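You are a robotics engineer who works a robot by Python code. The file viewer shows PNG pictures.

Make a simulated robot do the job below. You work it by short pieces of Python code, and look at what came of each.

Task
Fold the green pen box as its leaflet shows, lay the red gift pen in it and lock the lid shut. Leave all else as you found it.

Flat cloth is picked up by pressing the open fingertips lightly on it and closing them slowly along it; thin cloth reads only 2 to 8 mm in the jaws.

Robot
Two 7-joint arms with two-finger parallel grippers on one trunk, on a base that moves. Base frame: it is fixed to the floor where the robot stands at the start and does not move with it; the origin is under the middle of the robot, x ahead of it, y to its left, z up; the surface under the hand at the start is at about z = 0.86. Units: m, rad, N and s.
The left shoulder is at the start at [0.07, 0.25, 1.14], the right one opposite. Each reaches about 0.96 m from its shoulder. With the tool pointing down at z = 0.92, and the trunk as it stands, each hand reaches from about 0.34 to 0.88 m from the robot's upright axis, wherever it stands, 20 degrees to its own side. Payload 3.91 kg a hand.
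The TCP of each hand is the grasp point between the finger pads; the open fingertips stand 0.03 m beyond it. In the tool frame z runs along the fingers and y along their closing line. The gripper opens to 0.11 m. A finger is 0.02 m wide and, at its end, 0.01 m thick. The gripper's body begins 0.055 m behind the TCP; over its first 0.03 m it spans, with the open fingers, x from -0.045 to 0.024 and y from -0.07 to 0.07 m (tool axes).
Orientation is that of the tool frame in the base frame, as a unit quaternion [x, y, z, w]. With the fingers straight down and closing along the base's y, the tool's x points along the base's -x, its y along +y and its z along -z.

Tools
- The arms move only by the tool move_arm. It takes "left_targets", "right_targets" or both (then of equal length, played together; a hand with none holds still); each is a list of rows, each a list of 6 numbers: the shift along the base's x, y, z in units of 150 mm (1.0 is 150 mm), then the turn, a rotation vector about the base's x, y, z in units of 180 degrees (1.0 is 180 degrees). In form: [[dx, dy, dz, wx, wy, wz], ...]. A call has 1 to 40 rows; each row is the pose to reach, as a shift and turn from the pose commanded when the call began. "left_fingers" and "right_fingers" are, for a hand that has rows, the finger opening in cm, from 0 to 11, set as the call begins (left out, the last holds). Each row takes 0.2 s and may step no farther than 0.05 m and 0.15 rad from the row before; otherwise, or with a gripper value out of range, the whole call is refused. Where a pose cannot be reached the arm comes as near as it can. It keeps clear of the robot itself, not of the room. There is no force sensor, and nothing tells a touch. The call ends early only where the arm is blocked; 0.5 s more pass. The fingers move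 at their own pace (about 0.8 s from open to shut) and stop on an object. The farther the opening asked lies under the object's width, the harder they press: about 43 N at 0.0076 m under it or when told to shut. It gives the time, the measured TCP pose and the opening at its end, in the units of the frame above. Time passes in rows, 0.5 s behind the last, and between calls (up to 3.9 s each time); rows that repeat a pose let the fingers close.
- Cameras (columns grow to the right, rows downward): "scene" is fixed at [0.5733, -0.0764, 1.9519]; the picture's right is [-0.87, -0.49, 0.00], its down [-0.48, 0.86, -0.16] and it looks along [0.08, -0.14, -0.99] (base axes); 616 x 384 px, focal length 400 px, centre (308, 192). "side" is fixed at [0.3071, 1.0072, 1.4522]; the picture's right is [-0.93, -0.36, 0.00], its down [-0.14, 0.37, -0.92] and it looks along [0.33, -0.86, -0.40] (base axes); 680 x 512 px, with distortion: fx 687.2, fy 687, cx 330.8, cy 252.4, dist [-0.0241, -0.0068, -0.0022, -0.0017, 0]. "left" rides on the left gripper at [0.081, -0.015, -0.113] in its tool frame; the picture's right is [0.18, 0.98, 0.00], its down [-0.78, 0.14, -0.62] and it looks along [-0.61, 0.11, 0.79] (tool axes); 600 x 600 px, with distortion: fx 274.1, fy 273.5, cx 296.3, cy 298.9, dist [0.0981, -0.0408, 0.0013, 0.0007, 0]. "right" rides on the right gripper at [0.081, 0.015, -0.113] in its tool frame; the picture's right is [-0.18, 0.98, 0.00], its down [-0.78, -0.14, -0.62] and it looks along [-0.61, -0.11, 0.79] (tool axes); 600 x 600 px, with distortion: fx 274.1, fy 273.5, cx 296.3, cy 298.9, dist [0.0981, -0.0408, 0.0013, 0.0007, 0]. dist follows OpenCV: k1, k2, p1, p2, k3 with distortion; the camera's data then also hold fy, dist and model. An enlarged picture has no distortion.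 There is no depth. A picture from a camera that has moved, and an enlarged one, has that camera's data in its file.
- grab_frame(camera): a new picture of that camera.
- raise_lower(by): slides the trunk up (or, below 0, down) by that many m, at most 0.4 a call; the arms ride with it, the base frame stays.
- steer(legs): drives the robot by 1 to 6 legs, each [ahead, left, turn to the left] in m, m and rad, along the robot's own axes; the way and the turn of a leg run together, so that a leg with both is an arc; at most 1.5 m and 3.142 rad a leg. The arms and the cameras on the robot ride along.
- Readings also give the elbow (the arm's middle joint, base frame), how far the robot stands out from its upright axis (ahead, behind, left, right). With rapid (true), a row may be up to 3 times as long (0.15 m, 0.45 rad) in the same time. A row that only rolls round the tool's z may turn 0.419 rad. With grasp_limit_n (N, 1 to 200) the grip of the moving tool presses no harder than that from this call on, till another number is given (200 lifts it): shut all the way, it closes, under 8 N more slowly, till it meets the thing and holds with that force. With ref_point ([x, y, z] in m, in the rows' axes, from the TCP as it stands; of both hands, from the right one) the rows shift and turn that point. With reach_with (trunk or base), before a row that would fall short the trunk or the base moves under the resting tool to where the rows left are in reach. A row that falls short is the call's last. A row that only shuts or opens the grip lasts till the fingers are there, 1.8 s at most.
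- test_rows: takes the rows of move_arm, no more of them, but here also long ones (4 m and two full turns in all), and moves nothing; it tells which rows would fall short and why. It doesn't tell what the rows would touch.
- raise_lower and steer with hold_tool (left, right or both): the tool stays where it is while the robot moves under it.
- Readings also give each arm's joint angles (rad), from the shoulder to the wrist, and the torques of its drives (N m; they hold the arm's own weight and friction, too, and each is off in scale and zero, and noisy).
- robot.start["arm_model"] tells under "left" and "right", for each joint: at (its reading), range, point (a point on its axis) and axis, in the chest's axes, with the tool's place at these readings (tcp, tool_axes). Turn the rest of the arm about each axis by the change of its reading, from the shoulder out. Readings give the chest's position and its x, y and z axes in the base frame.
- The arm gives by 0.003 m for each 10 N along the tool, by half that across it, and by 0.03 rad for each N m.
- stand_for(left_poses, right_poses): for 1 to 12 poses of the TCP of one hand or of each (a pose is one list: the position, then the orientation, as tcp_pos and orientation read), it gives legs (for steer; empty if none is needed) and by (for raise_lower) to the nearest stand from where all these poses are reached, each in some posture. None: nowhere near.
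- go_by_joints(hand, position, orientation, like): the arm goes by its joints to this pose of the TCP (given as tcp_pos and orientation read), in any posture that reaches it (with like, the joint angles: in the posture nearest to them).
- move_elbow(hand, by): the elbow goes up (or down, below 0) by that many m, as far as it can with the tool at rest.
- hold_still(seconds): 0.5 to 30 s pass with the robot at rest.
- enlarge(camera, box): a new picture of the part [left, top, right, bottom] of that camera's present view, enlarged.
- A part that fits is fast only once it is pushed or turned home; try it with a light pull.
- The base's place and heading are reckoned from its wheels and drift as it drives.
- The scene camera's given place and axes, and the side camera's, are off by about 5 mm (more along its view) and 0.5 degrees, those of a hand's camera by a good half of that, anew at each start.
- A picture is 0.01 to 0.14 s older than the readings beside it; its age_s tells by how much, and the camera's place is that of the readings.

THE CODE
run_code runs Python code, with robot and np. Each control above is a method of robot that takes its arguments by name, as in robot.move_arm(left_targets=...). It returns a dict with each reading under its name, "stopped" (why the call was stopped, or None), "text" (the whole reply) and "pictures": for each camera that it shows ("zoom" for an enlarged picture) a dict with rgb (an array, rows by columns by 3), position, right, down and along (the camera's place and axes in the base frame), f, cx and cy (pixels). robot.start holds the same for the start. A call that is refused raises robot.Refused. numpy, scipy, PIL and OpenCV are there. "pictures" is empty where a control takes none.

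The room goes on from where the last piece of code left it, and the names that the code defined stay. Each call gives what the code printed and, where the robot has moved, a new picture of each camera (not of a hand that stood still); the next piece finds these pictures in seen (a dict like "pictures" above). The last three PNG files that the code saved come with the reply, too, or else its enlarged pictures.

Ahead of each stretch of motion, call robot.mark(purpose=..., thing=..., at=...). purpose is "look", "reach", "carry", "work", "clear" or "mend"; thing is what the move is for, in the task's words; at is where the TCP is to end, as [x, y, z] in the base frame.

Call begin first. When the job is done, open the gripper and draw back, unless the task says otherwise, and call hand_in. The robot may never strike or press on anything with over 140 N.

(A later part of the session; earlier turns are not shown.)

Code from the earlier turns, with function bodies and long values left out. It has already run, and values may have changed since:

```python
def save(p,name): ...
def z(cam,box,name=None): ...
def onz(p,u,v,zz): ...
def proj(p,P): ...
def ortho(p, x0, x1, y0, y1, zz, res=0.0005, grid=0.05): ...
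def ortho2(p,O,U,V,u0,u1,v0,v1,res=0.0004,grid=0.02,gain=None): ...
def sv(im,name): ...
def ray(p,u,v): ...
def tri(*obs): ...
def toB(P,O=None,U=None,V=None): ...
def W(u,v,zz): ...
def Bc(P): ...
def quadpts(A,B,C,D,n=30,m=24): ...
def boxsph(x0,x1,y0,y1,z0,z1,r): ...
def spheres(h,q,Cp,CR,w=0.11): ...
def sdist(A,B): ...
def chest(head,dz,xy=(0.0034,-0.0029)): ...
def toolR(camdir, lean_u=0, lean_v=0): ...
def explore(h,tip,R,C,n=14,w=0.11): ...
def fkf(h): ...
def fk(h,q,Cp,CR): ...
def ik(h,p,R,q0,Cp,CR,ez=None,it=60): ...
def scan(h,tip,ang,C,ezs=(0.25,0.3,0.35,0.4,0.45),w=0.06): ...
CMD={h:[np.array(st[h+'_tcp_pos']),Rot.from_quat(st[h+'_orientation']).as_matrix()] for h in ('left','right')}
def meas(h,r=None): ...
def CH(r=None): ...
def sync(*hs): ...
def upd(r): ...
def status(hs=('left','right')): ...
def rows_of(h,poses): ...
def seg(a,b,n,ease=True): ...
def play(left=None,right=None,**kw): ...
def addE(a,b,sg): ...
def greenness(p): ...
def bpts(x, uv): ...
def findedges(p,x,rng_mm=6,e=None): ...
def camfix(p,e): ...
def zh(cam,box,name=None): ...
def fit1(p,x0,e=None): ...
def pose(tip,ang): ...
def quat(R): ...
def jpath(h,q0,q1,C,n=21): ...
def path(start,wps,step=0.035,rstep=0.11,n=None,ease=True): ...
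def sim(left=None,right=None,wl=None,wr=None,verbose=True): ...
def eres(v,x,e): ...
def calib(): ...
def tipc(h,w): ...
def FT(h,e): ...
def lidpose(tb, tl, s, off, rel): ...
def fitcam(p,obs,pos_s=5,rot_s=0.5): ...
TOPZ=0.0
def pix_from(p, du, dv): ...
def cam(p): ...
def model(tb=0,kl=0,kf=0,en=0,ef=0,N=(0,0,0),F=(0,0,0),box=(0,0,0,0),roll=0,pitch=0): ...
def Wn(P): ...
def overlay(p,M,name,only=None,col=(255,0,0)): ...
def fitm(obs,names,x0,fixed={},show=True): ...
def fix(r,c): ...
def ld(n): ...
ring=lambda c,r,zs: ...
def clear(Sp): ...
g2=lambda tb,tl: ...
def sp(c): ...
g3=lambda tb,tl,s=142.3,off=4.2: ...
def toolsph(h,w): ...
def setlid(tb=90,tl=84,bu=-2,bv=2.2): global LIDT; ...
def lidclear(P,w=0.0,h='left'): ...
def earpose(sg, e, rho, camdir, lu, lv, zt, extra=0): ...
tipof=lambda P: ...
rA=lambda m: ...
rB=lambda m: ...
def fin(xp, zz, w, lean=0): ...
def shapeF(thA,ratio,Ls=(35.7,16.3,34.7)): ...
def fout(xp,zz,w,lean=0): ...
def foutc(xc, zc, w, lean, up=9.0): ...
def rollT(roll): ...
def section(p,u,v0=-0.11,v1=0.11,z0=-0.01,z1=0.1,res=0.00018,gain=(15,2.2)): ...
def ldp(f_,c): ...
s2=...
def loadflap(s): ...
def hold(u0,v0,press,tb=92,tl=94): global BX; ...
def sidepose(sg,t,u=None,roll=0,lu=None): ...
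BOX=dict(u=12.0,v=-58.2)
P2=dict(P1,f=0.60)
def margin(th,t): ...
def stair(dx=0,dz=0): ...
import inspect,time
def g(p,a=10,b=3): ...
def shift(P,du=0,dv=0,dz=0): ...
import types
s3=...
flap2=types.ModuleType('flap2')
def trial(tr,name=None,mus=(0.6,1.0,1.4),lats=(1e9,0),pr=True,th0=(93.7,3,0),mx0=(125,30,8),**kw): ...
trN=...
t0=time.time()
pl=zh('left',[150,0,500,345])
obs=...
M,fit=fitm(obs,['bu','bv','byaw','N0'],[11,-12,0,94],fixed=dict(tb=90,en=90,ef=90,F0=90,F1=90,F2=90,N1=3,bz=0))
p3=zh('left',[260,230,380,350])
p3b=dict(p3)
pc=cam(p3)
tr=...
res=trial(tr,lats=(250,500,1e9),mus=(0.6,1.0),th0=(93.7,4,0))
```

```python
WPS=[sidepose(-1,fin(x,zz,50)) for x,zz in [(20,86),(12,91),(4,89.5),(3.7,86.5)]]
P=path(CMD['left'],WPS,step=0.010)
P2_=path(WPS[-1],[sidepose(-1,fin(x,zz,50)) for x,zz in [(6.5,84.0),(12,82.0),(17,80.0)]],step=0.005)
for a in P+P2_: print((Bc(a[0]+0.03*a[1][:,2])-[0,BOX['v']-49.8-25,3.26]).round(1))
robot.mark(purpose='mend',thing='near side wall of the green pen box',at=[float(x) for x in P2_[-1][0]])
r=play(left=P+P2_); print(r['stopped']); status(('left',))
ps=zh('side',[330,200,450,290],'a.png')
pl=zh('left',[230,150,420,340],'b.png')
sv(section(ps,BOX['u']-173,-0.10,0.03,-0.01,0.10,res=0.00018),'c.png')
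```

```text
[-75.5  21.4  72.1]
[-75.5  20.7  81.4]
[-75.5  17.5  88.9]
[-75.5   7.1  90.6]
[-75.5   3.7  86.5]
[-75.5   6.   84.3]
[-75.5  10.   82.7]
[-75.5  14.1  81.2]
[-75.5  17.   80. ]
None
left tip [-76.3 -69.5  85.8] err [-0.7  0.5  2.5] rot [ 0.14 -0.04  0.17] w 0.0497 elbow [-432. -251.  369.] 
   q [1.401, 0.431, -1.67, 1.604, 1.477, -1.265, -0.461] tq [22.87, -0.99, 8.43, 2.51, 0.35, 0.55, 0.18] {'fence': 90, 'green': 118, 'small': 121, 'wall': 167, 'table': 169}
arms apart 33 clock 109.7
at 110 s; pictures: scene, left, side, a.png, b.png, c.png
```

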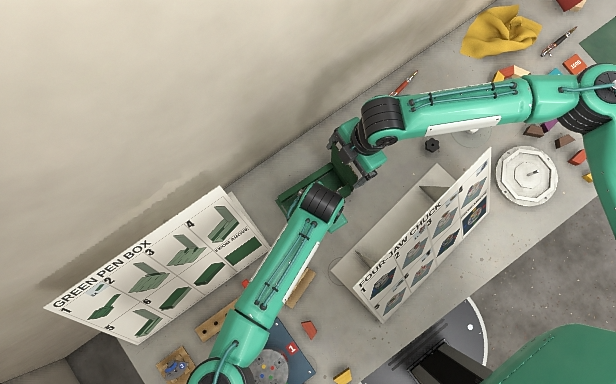

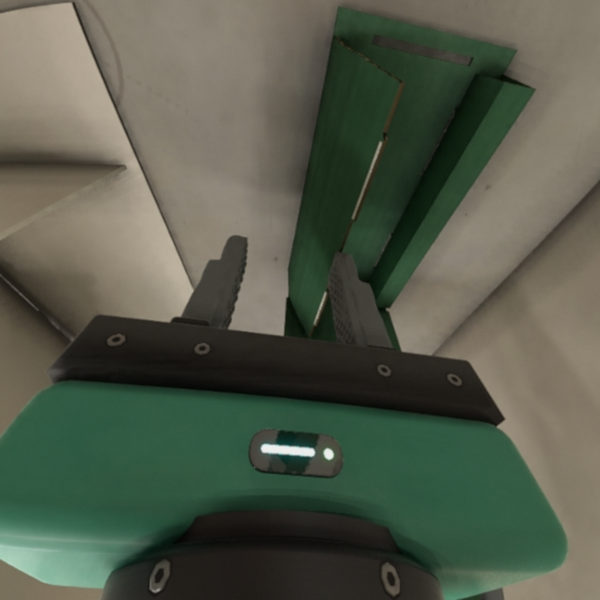

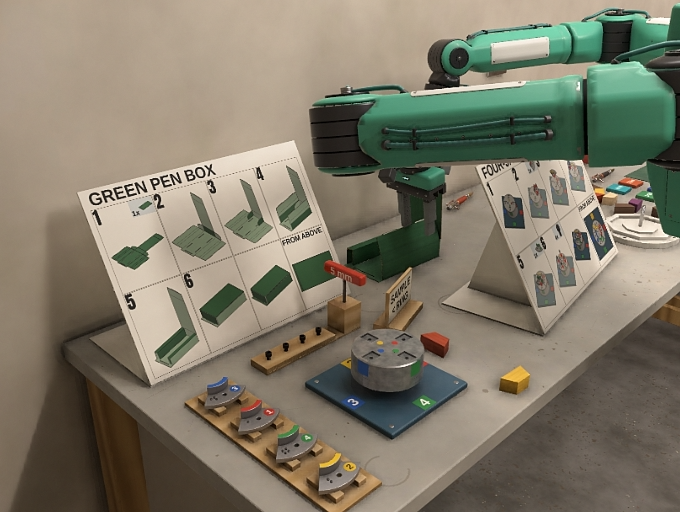

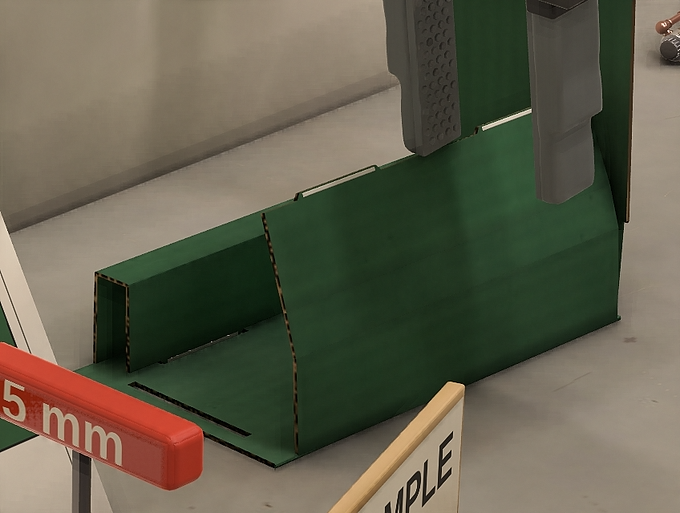

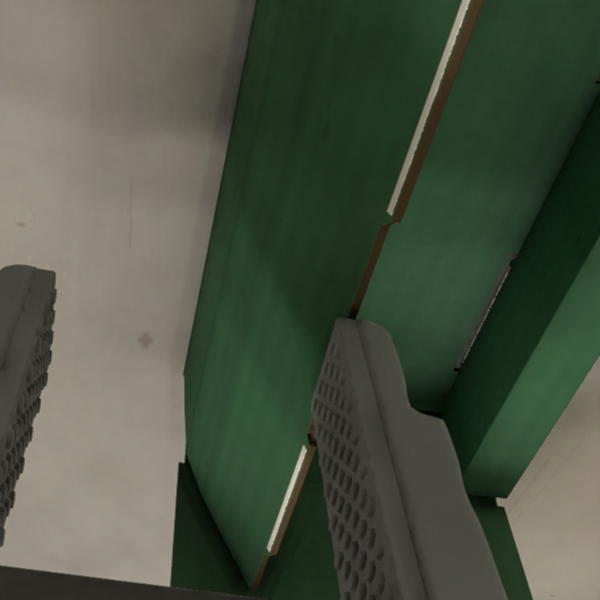

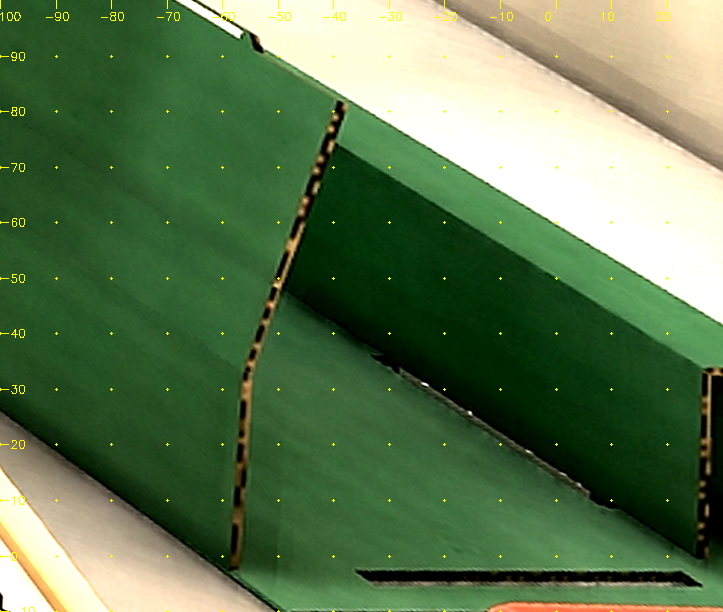

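```python
tr=[fin(x,zz,50) for x,zz in [(17,84),(17,81.5),(16.5,75),(17,68),(17.5,60),(18,52),(19,44),(20.5,35),(21,27.5),(22,22),(23,16)]]
res=trial(tr,lats=(300,),mus=(0.6,1.0,1.4),th0=(93.5,14,3))
WPS=[sidepose(-1,fin(x,zz,50)) for x,zz in [(16.6,74),(16.8,68)]]
P=path(CMD['left'],WPS,step=0.003)
robot.mark(purpose='work',thing='near side wall of the green pen box',at=[float(x) for x in WPS[-1][0]])
r=play(left=P); print(r['stopped'],len(P)); status(('left',))
ps=zh('side',[330,200,450,290],'a.png')
pl=zh('left',[230,150,420,340],'b.png')
sv(section(ps,BOX['u']-173,-0.10,0.03,-0.01,0.10,res=0.00018),'c.png')
```

```text
lat 300 mu 0.6 93 12 2 f0 | 93 5 0 f0 | 93 5 0 f0 | 93 5 0 f0 | 93 5 0 f0 | 93 5 0 f0 | 93 5 0 f0 | 93 5 0 f0 | 93 5 0 f0 | 93 5 0 f0 | 93 5 0 f0
lat 300 mu 1.0 93 12 2 f0 | 93 5 0 f0 | 93 5 0 f0 | 93 5 0 f0 | 93 5 0 f0 | 93 5 0 f0 | 93 5 0 f0 | 93 5 0 f0 | 93 5 0 f0 | 93 5 0 f0 | 93 5 0 f0
lat 300 mu 1.4 93 12 2 f0 | 93 5 0 f0 | 93 5 0 f0 | 93 5 0 f0 | 93 5 0 f0 | 93 5 0 f0 | 93 5 0 f0 | 93 5 0 f0 | 93 5 0 f0 | 93 5 0 f0 | 93 5 0 f0
None 5
left tip [-75.6 -68.5  73.9] err [-0.1  1.4  2.6] rot [-0.29 -0.45  0.05] w 0.0499 elbow [-430. -250.  362.] 
   q [1.386, 0.428, -1.677, 1.595, 1.454, -1.248, -0.463] tq [21.08, -1.76, 7.41, 3.01, 0.97, 0.2, 0.03] {'fence': 87, 'green': 113, 'small': 116, 'wall': 166, 'table': 158}
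arms apart 35 clock 111.0
at 111 s; pictures: scene, left, side, a.png, b.png, c.png
```

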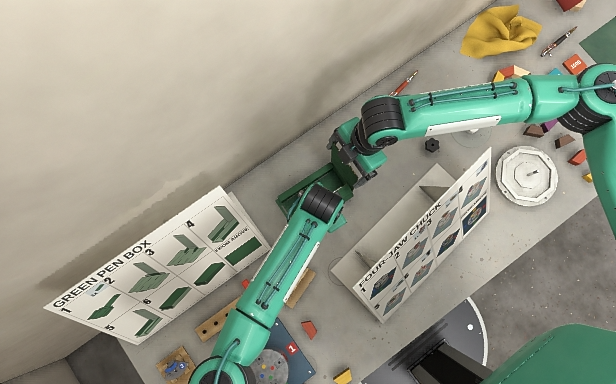

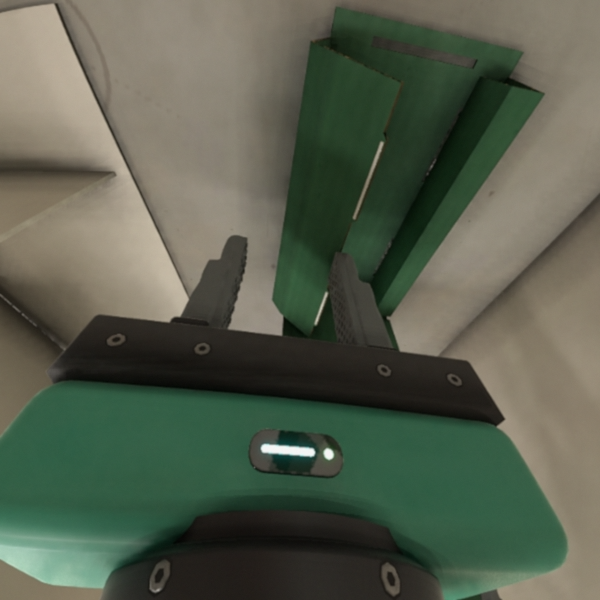

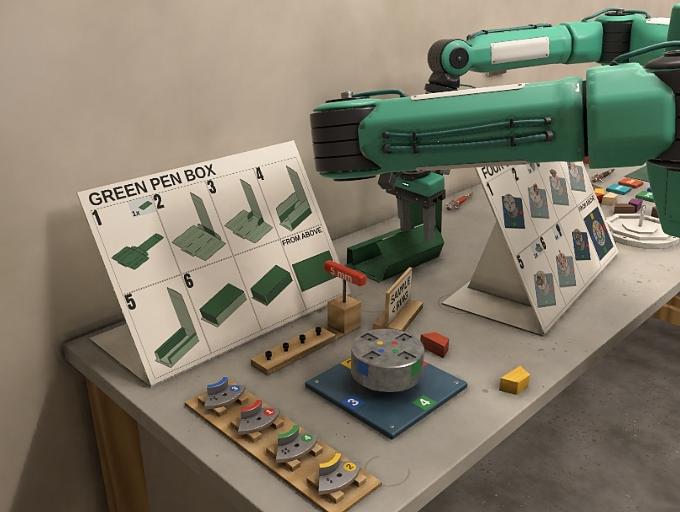

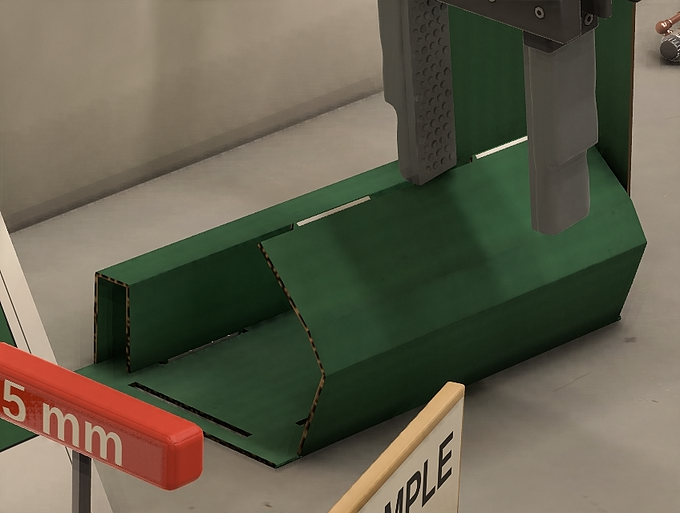

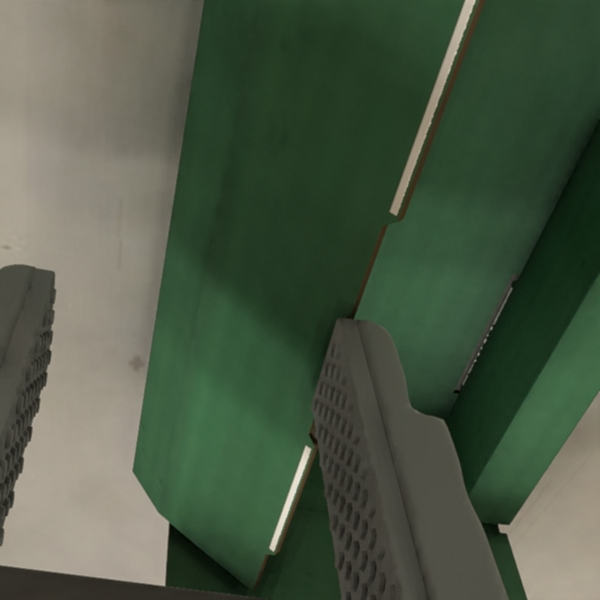

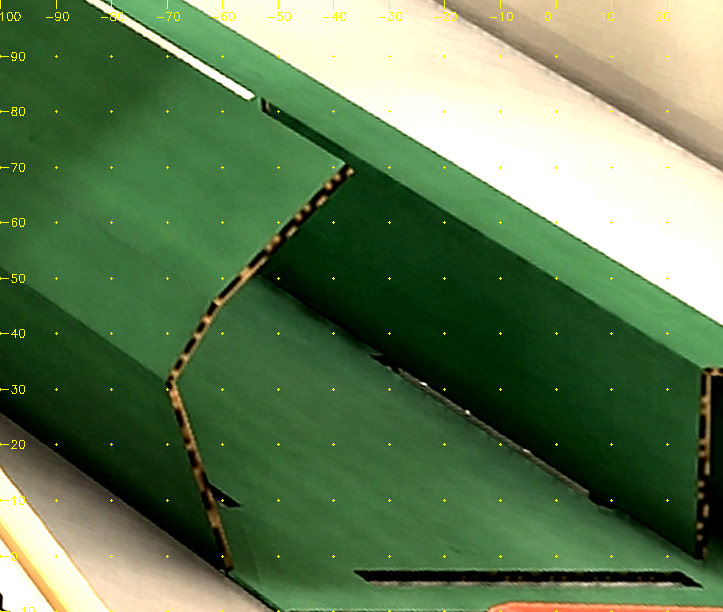

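```python
WPS=[sidepose(-1,fin(x,zz,50)) for x,zz in [(17,60),(17.5,52),(18.7,44),(20,38)]]
P=path(CMD['left'],WPS,step=0.005)
r=play(left=P); print(r['stopped'],len(P)); status(('left',))
ps=zh('side',[330,200,450,290],'a.png')
pl=zh('left',[230,150,420,340],'b.png')
pc_=zh('scene',[290,155,380,215]); sv(g(pc_,5,2.2),'c.png')
```

```text
None 7
left tip [-74.6 -67.1  42.7] err [ 0.8 -0.1  1.4] rot [-0.18  0.02  0.02] w 0.0499 elbow [-424. -252.  344.] 
   q [1.337, 0.412, -1.689, 1.55, 1.429, -1.215, -0.489] tq [24.13, 0.81, 8.96, 3.03, 0.27, 0.05, 0.17] {'fence': 84, 'green': 99, 'small': 96, 'wall': 164, 'table': 126}
arms apart 41 clock 112.8
at 113 s; pictures: scene, left, side, a.png, b.png, c.png
```

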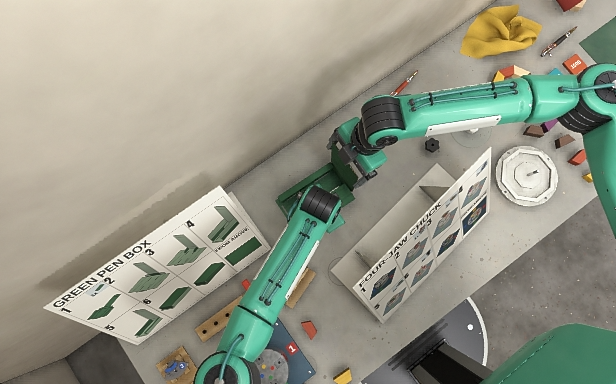

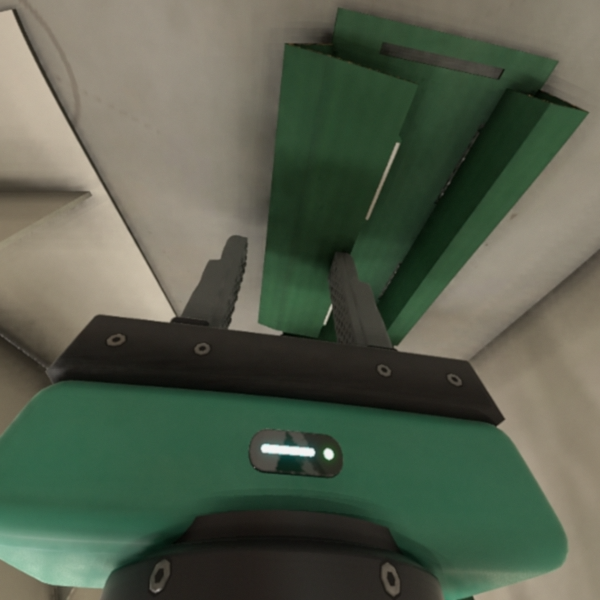

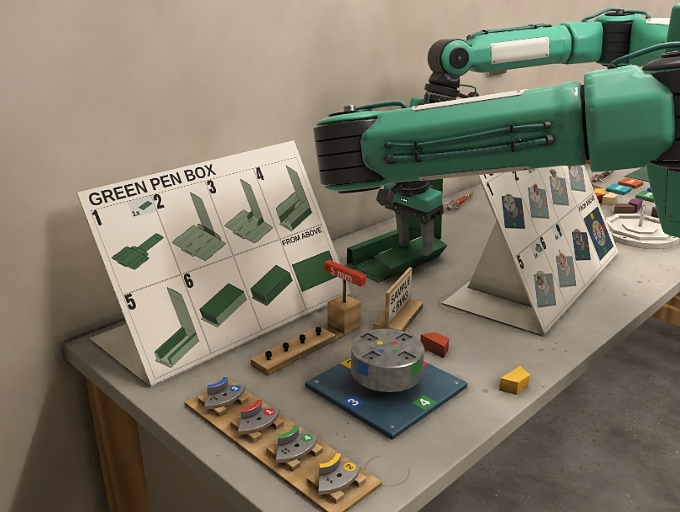

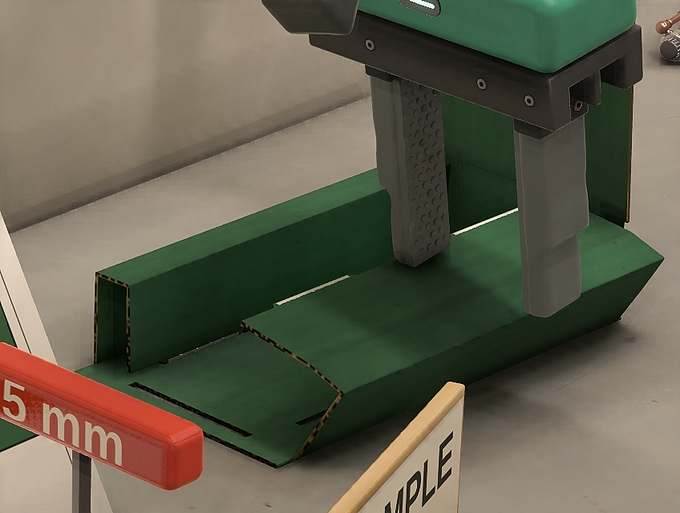

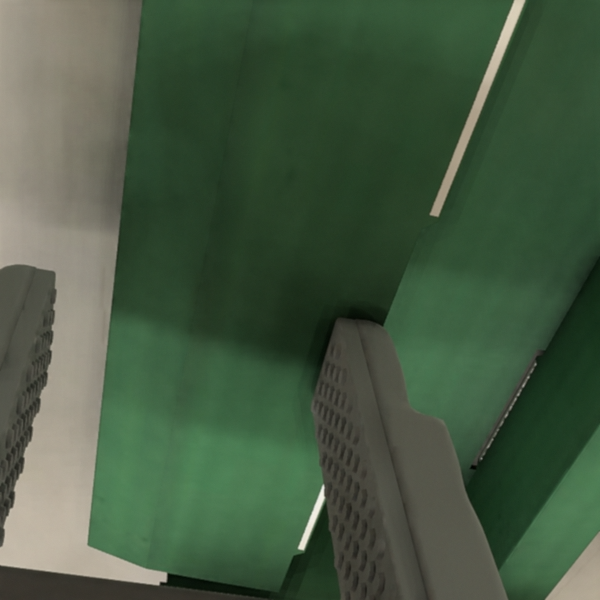

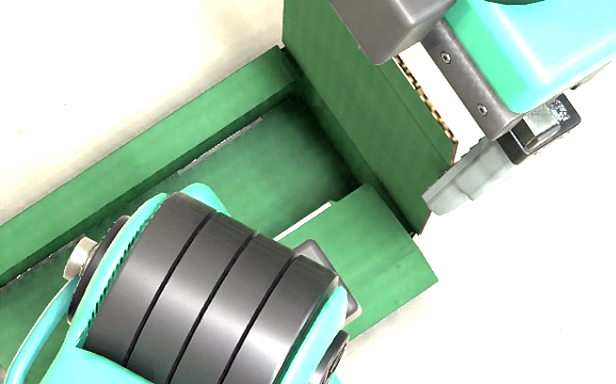

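```python
WPS=[sidepose(-1,fin(x,zz,50)) for x,zz in [(21.5,33),(22.3,27.5),(23,22),(23.6,18.5)]]
P=path(CMD['left'],WPS,step=0.004)
r=play(left=P); print(r['stopped'],len(P)); status(('left',))
ps=zh('side',[330,200,450,290])
pl=zh('left',[230,150,420,340],'b.png')
pc_=zh('scene',[290,155,380,215]); sv(g(pc_,5,2.2),'c.png')
sv(section(ps,BOX['u']-173,-0.10,0.0,-0.01,0.06,res=0.00014),'a.png')
```

```text
None 6
left tip [-75.2 -63.6  24.3] err [ 0.2 -0.2  2.5] rot [-0.12 -0.08 -0.08] w 0.0499 elbow [-418. -252.  332.] 
   q [1.309, 0.398, -1.696, 1.513, 1.412, -1.194, -0.508] tq [22.45, 0.53, 7.63, 2.72, 0.23, 0.13, 0.08] {'fence': 84, 'green': 90, 'small': 85, 'wall': 161, 'table': 107}
arms apart 49 clock 114.4
at 114 s; pictures: scene, left, side, b.png, c.png, a.png
```

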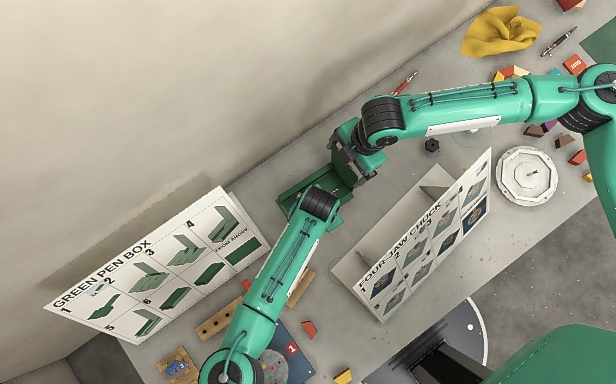

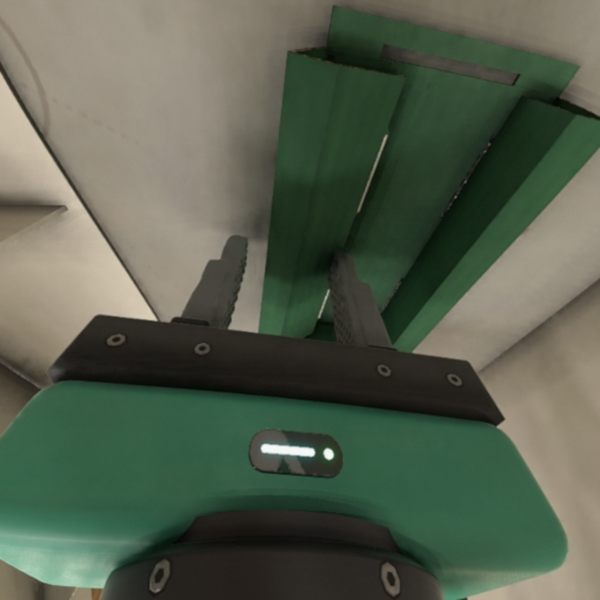

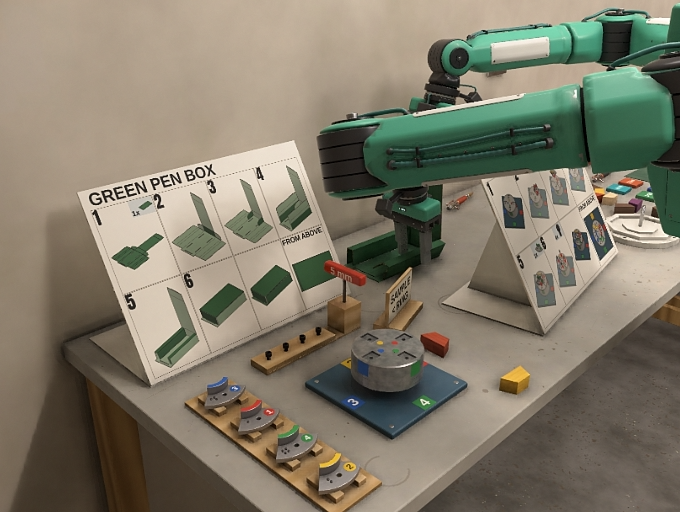

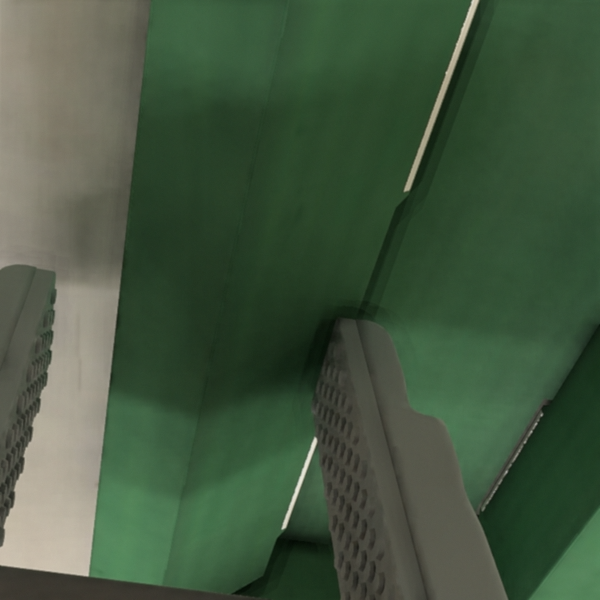

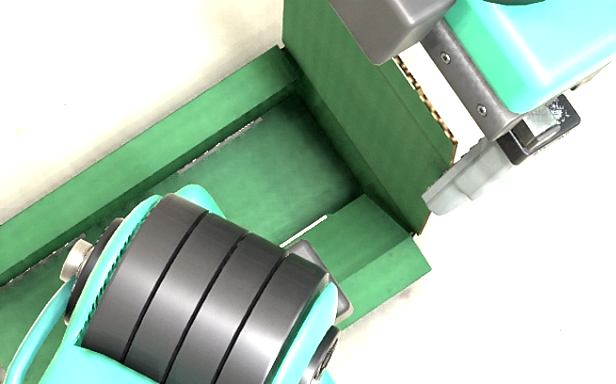

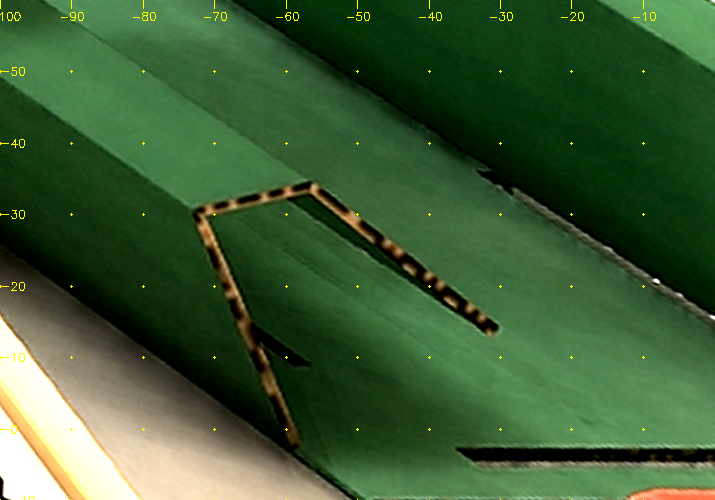

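```python
P=path(CMD['left'],[sidepose(-1,fin(23.5,15,50))],n=2)
r=play(left=P)
P=path(CMD['left'],[sidepose(-1,(4.0,12.5,40,0))],n=2)
r=play(left=P,left_fingers=4.0); print(r['stopped']); status(('left',))
ps=zh('side',[330,200,450,290])
pl=zh('left',[230,150,420,340],'b.png')
sv(section(ps,BOX['u']-173,-0.10,0.0,-0.01,0.06,res=0.00014),'a.png')
```

```text
None
left tip [-76.3 -57.5  16.5] err [-0.9  0.4  0.7] rot [-0.12 -0.08 -0.08] w 0.04 elbow [-412. -252.  334.] 
   q [1.309, 0.389, -1.71, 1.484, 1.421, -1.176, -0.527] tq [24.21, 0.19, 8.37, 2.71, 0.41, 0.12, 0.14] {'fence': 87, 'green': 83, 'small': 84, 'wall': 156, 'table': 100}
arms apart 51 clock 115.7
at 116 s; pictures: scene, left, side, b.png, a.png
```

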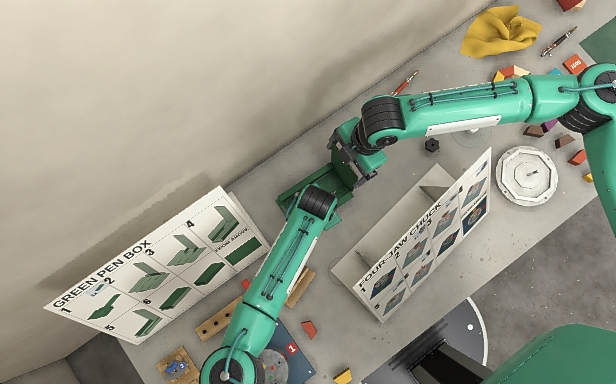

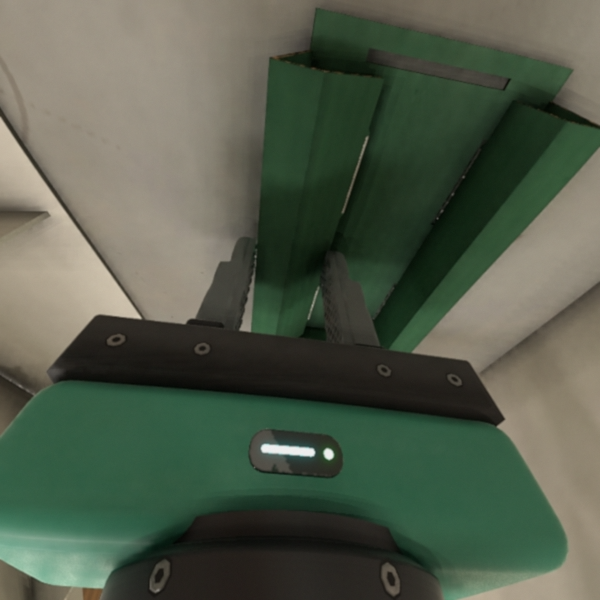

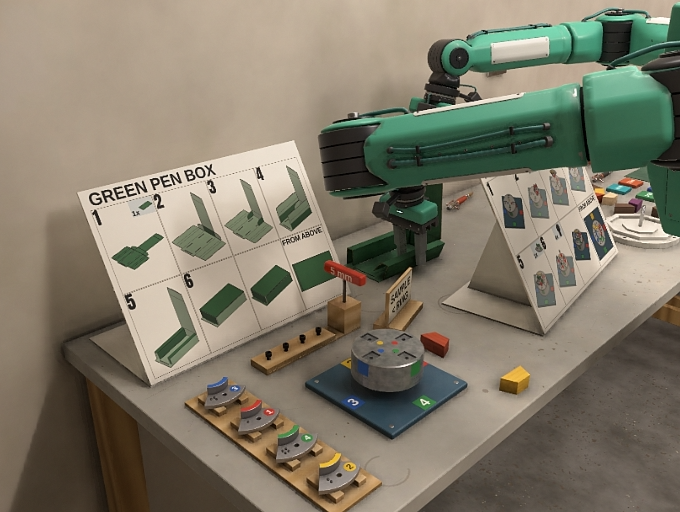

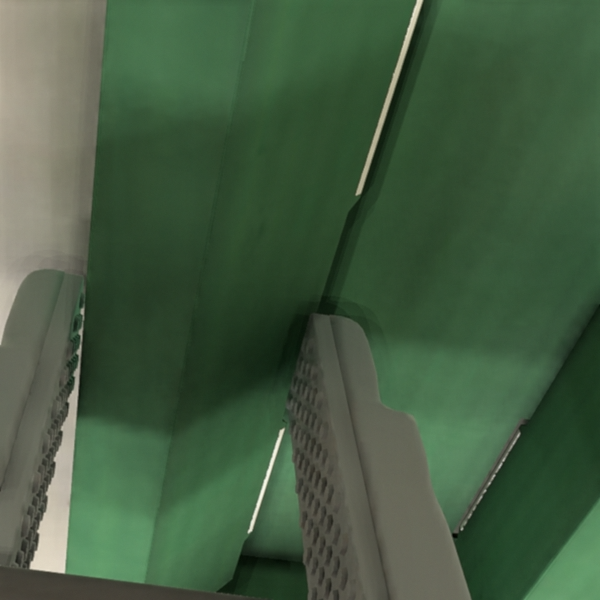

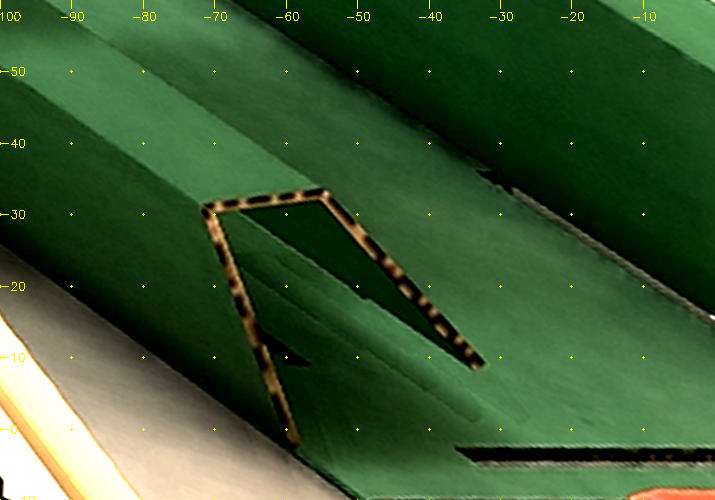

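```python
P=path(CMD['left'],[sidepose(-1,(6.4,11.5,30,0))],n=2)
r=play(left=P,left_fingers=3.0)
P=path(CMD['left'],[sidepose(-1,(7.8,12,22,0))],n=2)
r=play(left=P,left_fingers=2.2); print(r['stopped']); status(('left',))
ps=zh('side',[330,200,450,290],'c.png')
pl=zh('left',[230,20,420,210]); sv(g(pl,10,2.2),'b.png')
sv(section(ps,BOX['u']-173,-0.09,-0.02,-0.01,0.045,res=0.0001),'a.png')
```

```text
None
left tip [-75.8 -54.2  14.5] err [-0.5 -0.1 -0.8] rot [-0.43  0.01  0.18] w 0.0232 elbow [-414. -248.  332.] 
   q [1.306, 0.386, -1.705, 1.47, 1.422, -1.175, -0.534] tq [24.15, 0.2, 8.32, 2.26, 0.23, 0.25, 0.19] {'fence': 88, 'green': 81, 'small': 87, 'wall': 151, 'table': 100}
arms apart 51 clock 117.8
at 118 s; pictures: scene, left, side, c.png, b.png, a.png
```

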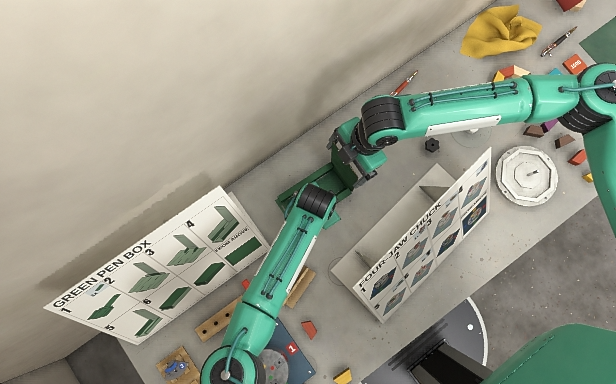

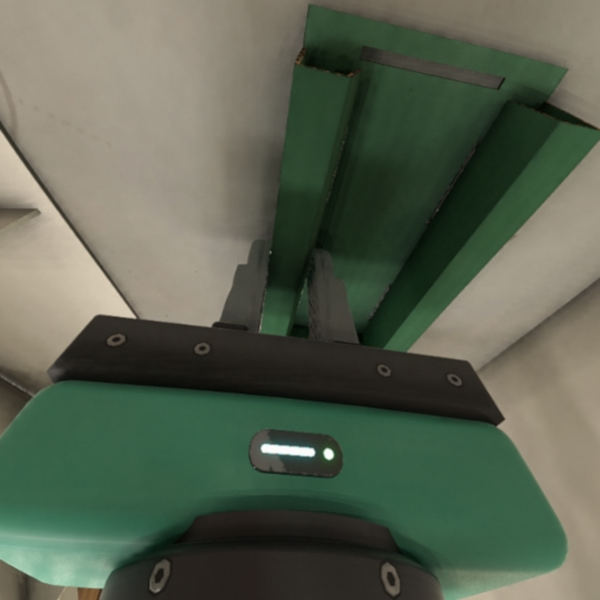

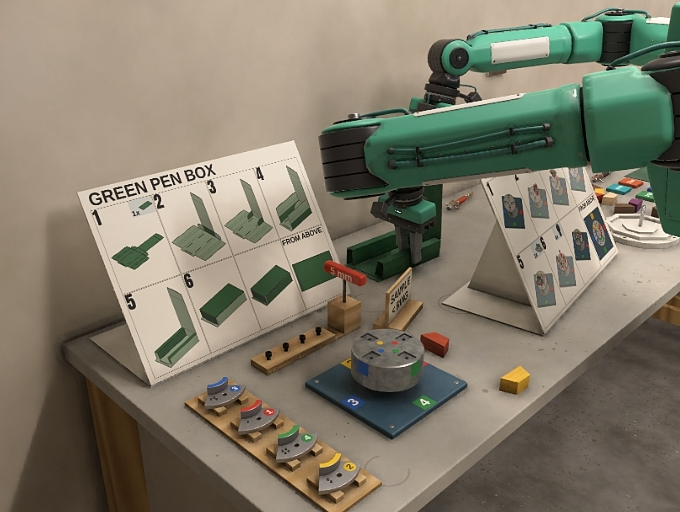

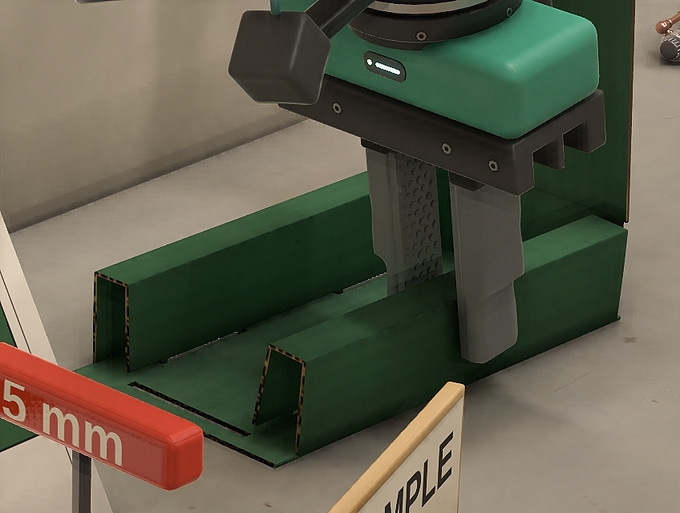

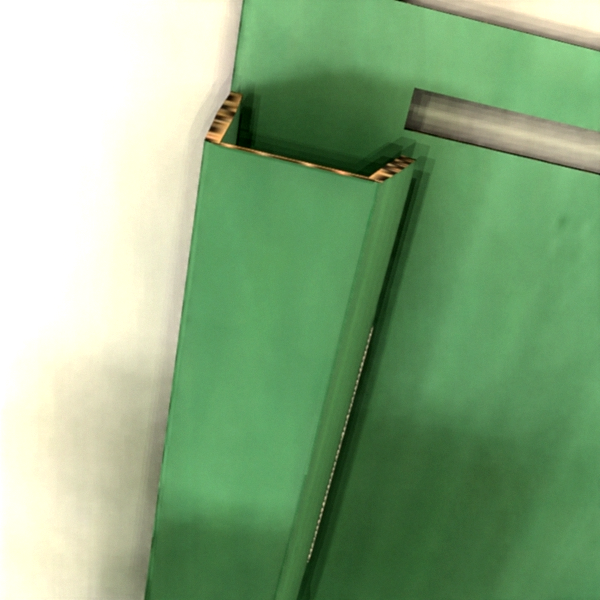

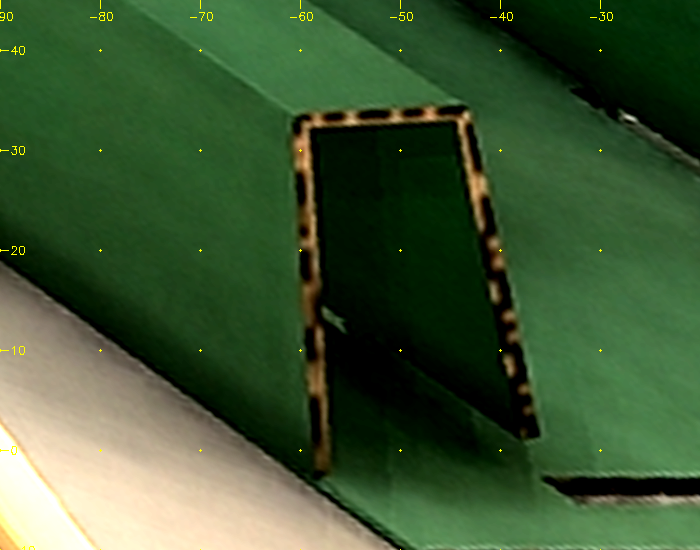

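```python
P=path(CMD['left'],[sidepose(-1,(7.0,12,18,0))],n=3)
r=play(left=P,left_fingers=1.6); print(r['stopped']); status(('left',))
ps=zh('side',[345,245,395,283]); sv(g(ps,10,2.5),'c.png')
pl=zh('left',[230,20,420,210]); sv(g(pl,10,2.2),'b.png')
sv(section(ps,BOX['u']-173,-0.08,-0.025,-0.01,0.045,res=0.00008),'a.png')
```

```text
None
left tip [-75.8 -54.8  14.8] err [-0.4  0.3 -0.5] rot [-0.09  0.36  0.31] w 0.0175 elbow [-411. -250.  330.] 
   q [1.306, 0.386, -1.703, 1.468, 1.428, -1.18, -0.532] tq [24.06, -1.31, 8.15, 3.45, 0.44, 0.26, 0.18] {'fence': 90, 'green': 80, 'small': 88, 'wall': 151, 'table': 100}
arms apart 51 clock 118.9
at 119 s; pictures: scene, left, side, c.png, b.png, a.png
```

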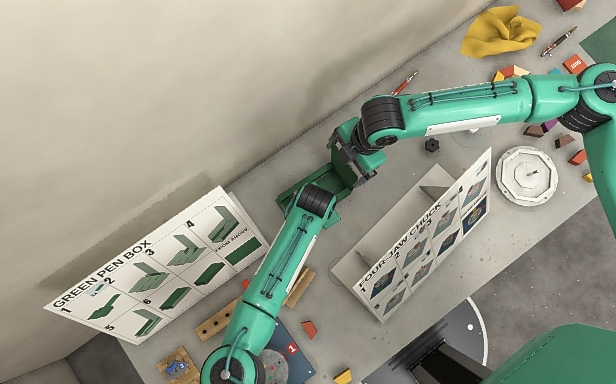

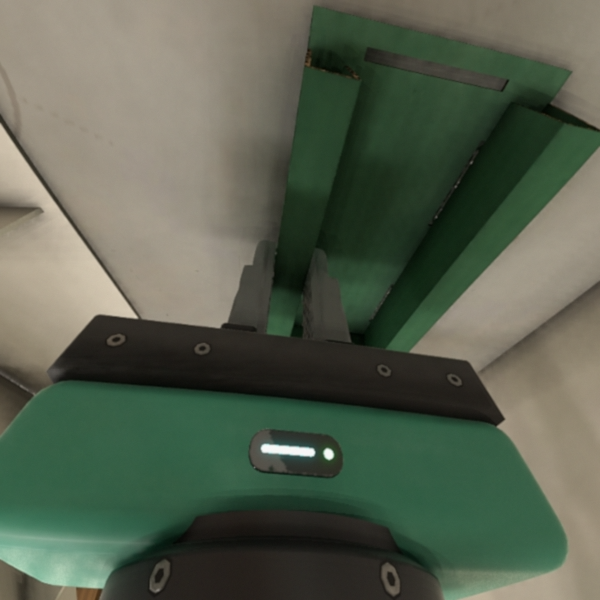

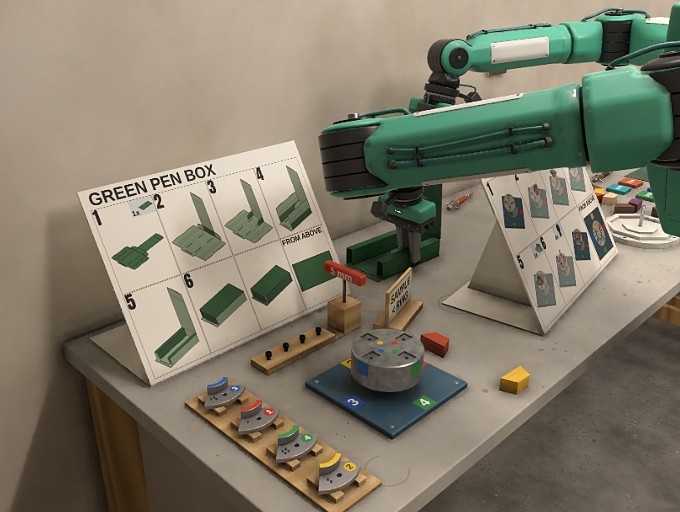

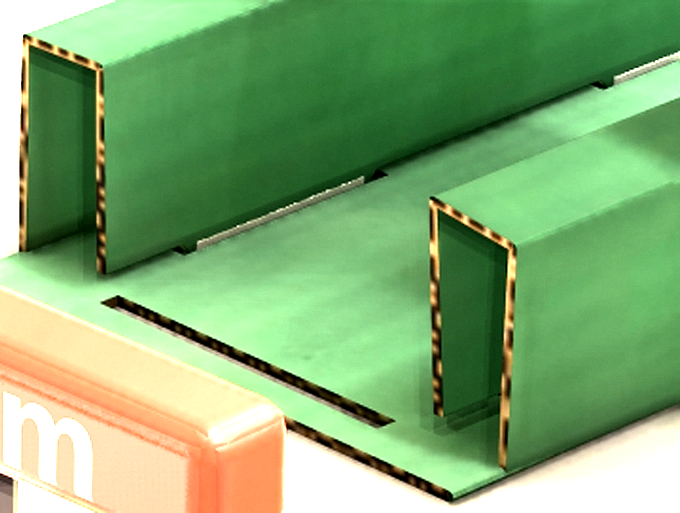

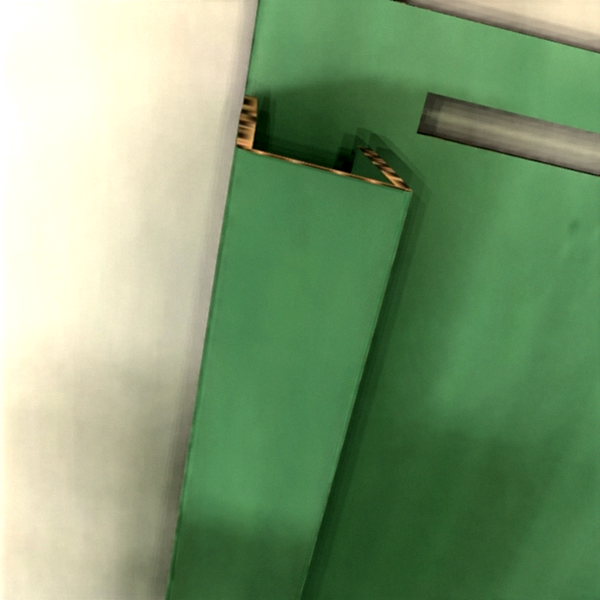

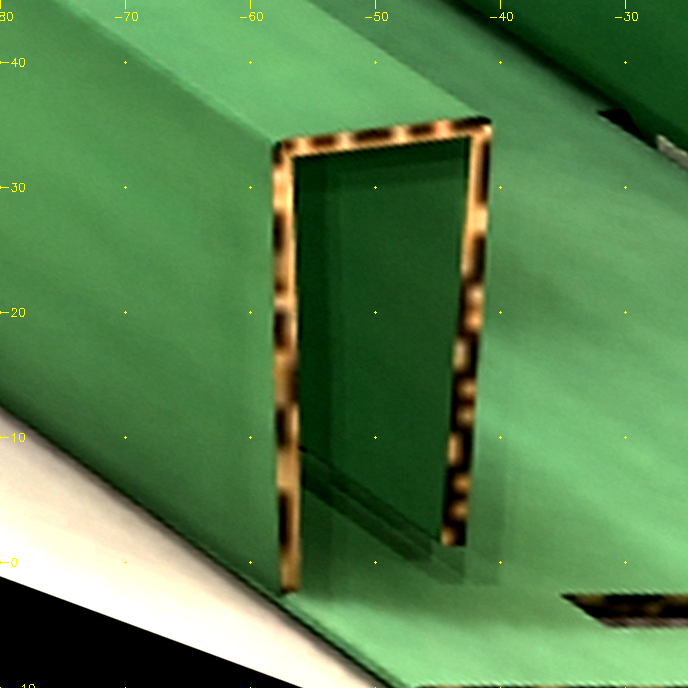

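```python
P=path(CMD['left'],[sidepose(-1,(9.2,11.5,18,0))],n=2)
r=play(left=P); print(r['stopped']); status(('left',))
ps=zh('side',[345,245,395,283]); sv(g(ps,10,2.5),'c.png')
pl=zh('left',[230,20,420,210]); sv(g(pl,10,2.2),'b.png')
sv(section(ps,BOX['u']-173,-0.08,-0.025,-0.01,0.045,res=0.00008),'a.png')
```

```text
None
left tip [-75.9 -54.5  14.7] err [-0.4 -1.5 -0.1] rot [0.1  0.48 0.29] w 0.0172 elbow [-409. -253.  331.] 
   q [1.306, 0.382, -1.702, 1.461, 1.433, -1.183, -0.541] tq [24.75, -0.32, 8.43, 1.49, -0.08, 0.51, 0.27] {'fence': 90, 'green': 80, 'small': 89, 'wall': 150, 'table': 101}
arms apart 50 clock 119.6
at 120 s; pictures: scene, side, c.png, b.png, a.png
```

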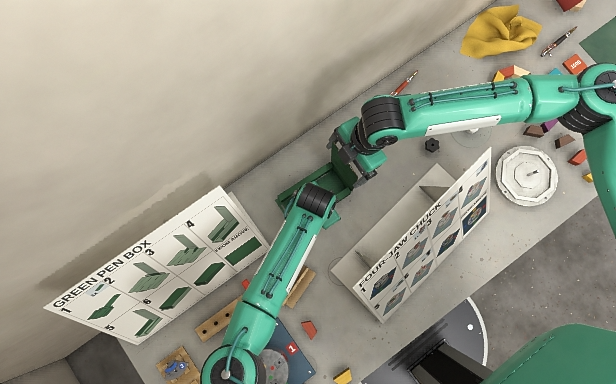

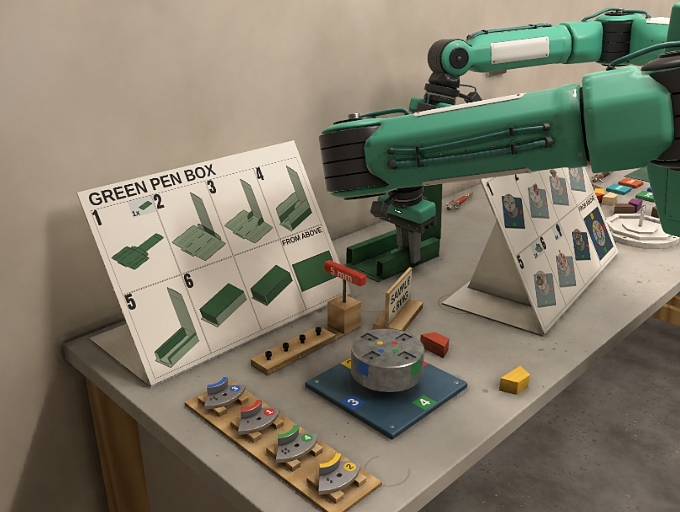

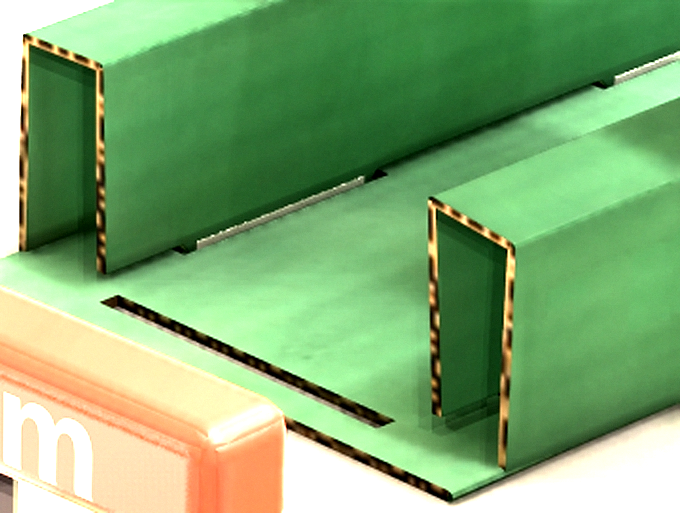

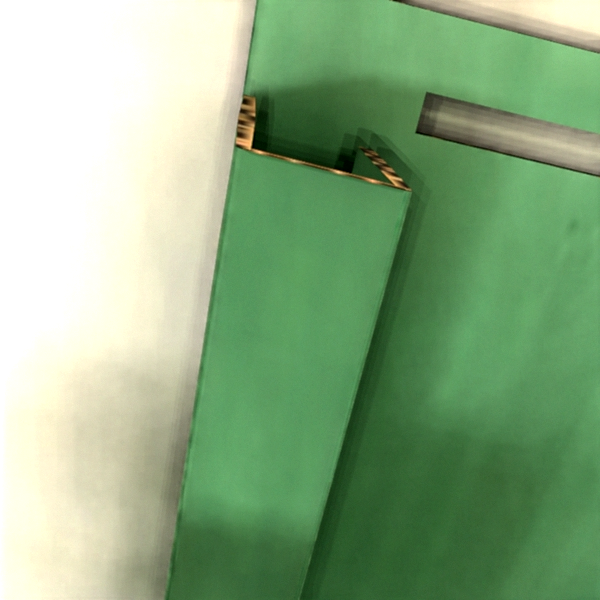

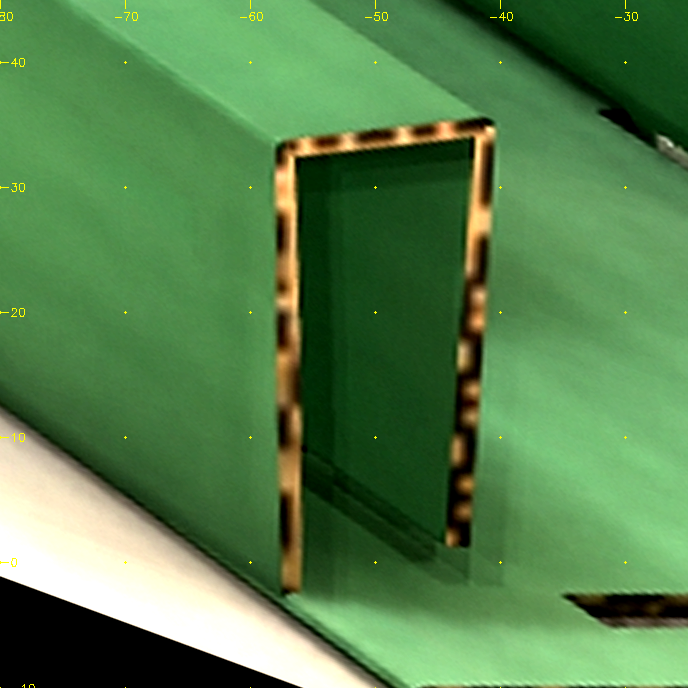

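```python
P=[sidepose(-1,t) for t in [(10.6,12.3,18,0),(11.0,12.0,18,0),(10.6,9,18,0),(10.0,6,18,0),(9.5,3,18,0),(9.3,1.5,18,0)]]
r=play(left=P); print(r['stopped']); status(('left',))
ps=zh('side',[345,245,395,283]); sv(g(ps,10,2.5),'c.png')
pl=zh('left',[230,20,420,210]); sv(g(pl,10,2.2),'b.png')
sv(section(ps,BOX['u']-173,-0.08,-0.025,-0.01,0.045,res=0.00008),'a.png')
```

```text
None
left tip [-74.3 -53.1   9.5] err [ 1.  -0.3  4.7] rot [-0.26  0.37 -0.1 ] w 0.018 elbow [-409. -251.  327.] 
   q [1.293, 0.379, -1.702, 1.449, 1.424, -1.173, -0.553] tq [20.07, 1.46, 5.52, 1.12, -0.45, 0.31, 0.14] {'fence': 90, 'green': 77, 'small': 85, 'wall': 150, 'table': 93}
arms apart 51 clock 121.1
at 121 s; pictures: scene, left, side, c.png, b.png, a.png
```

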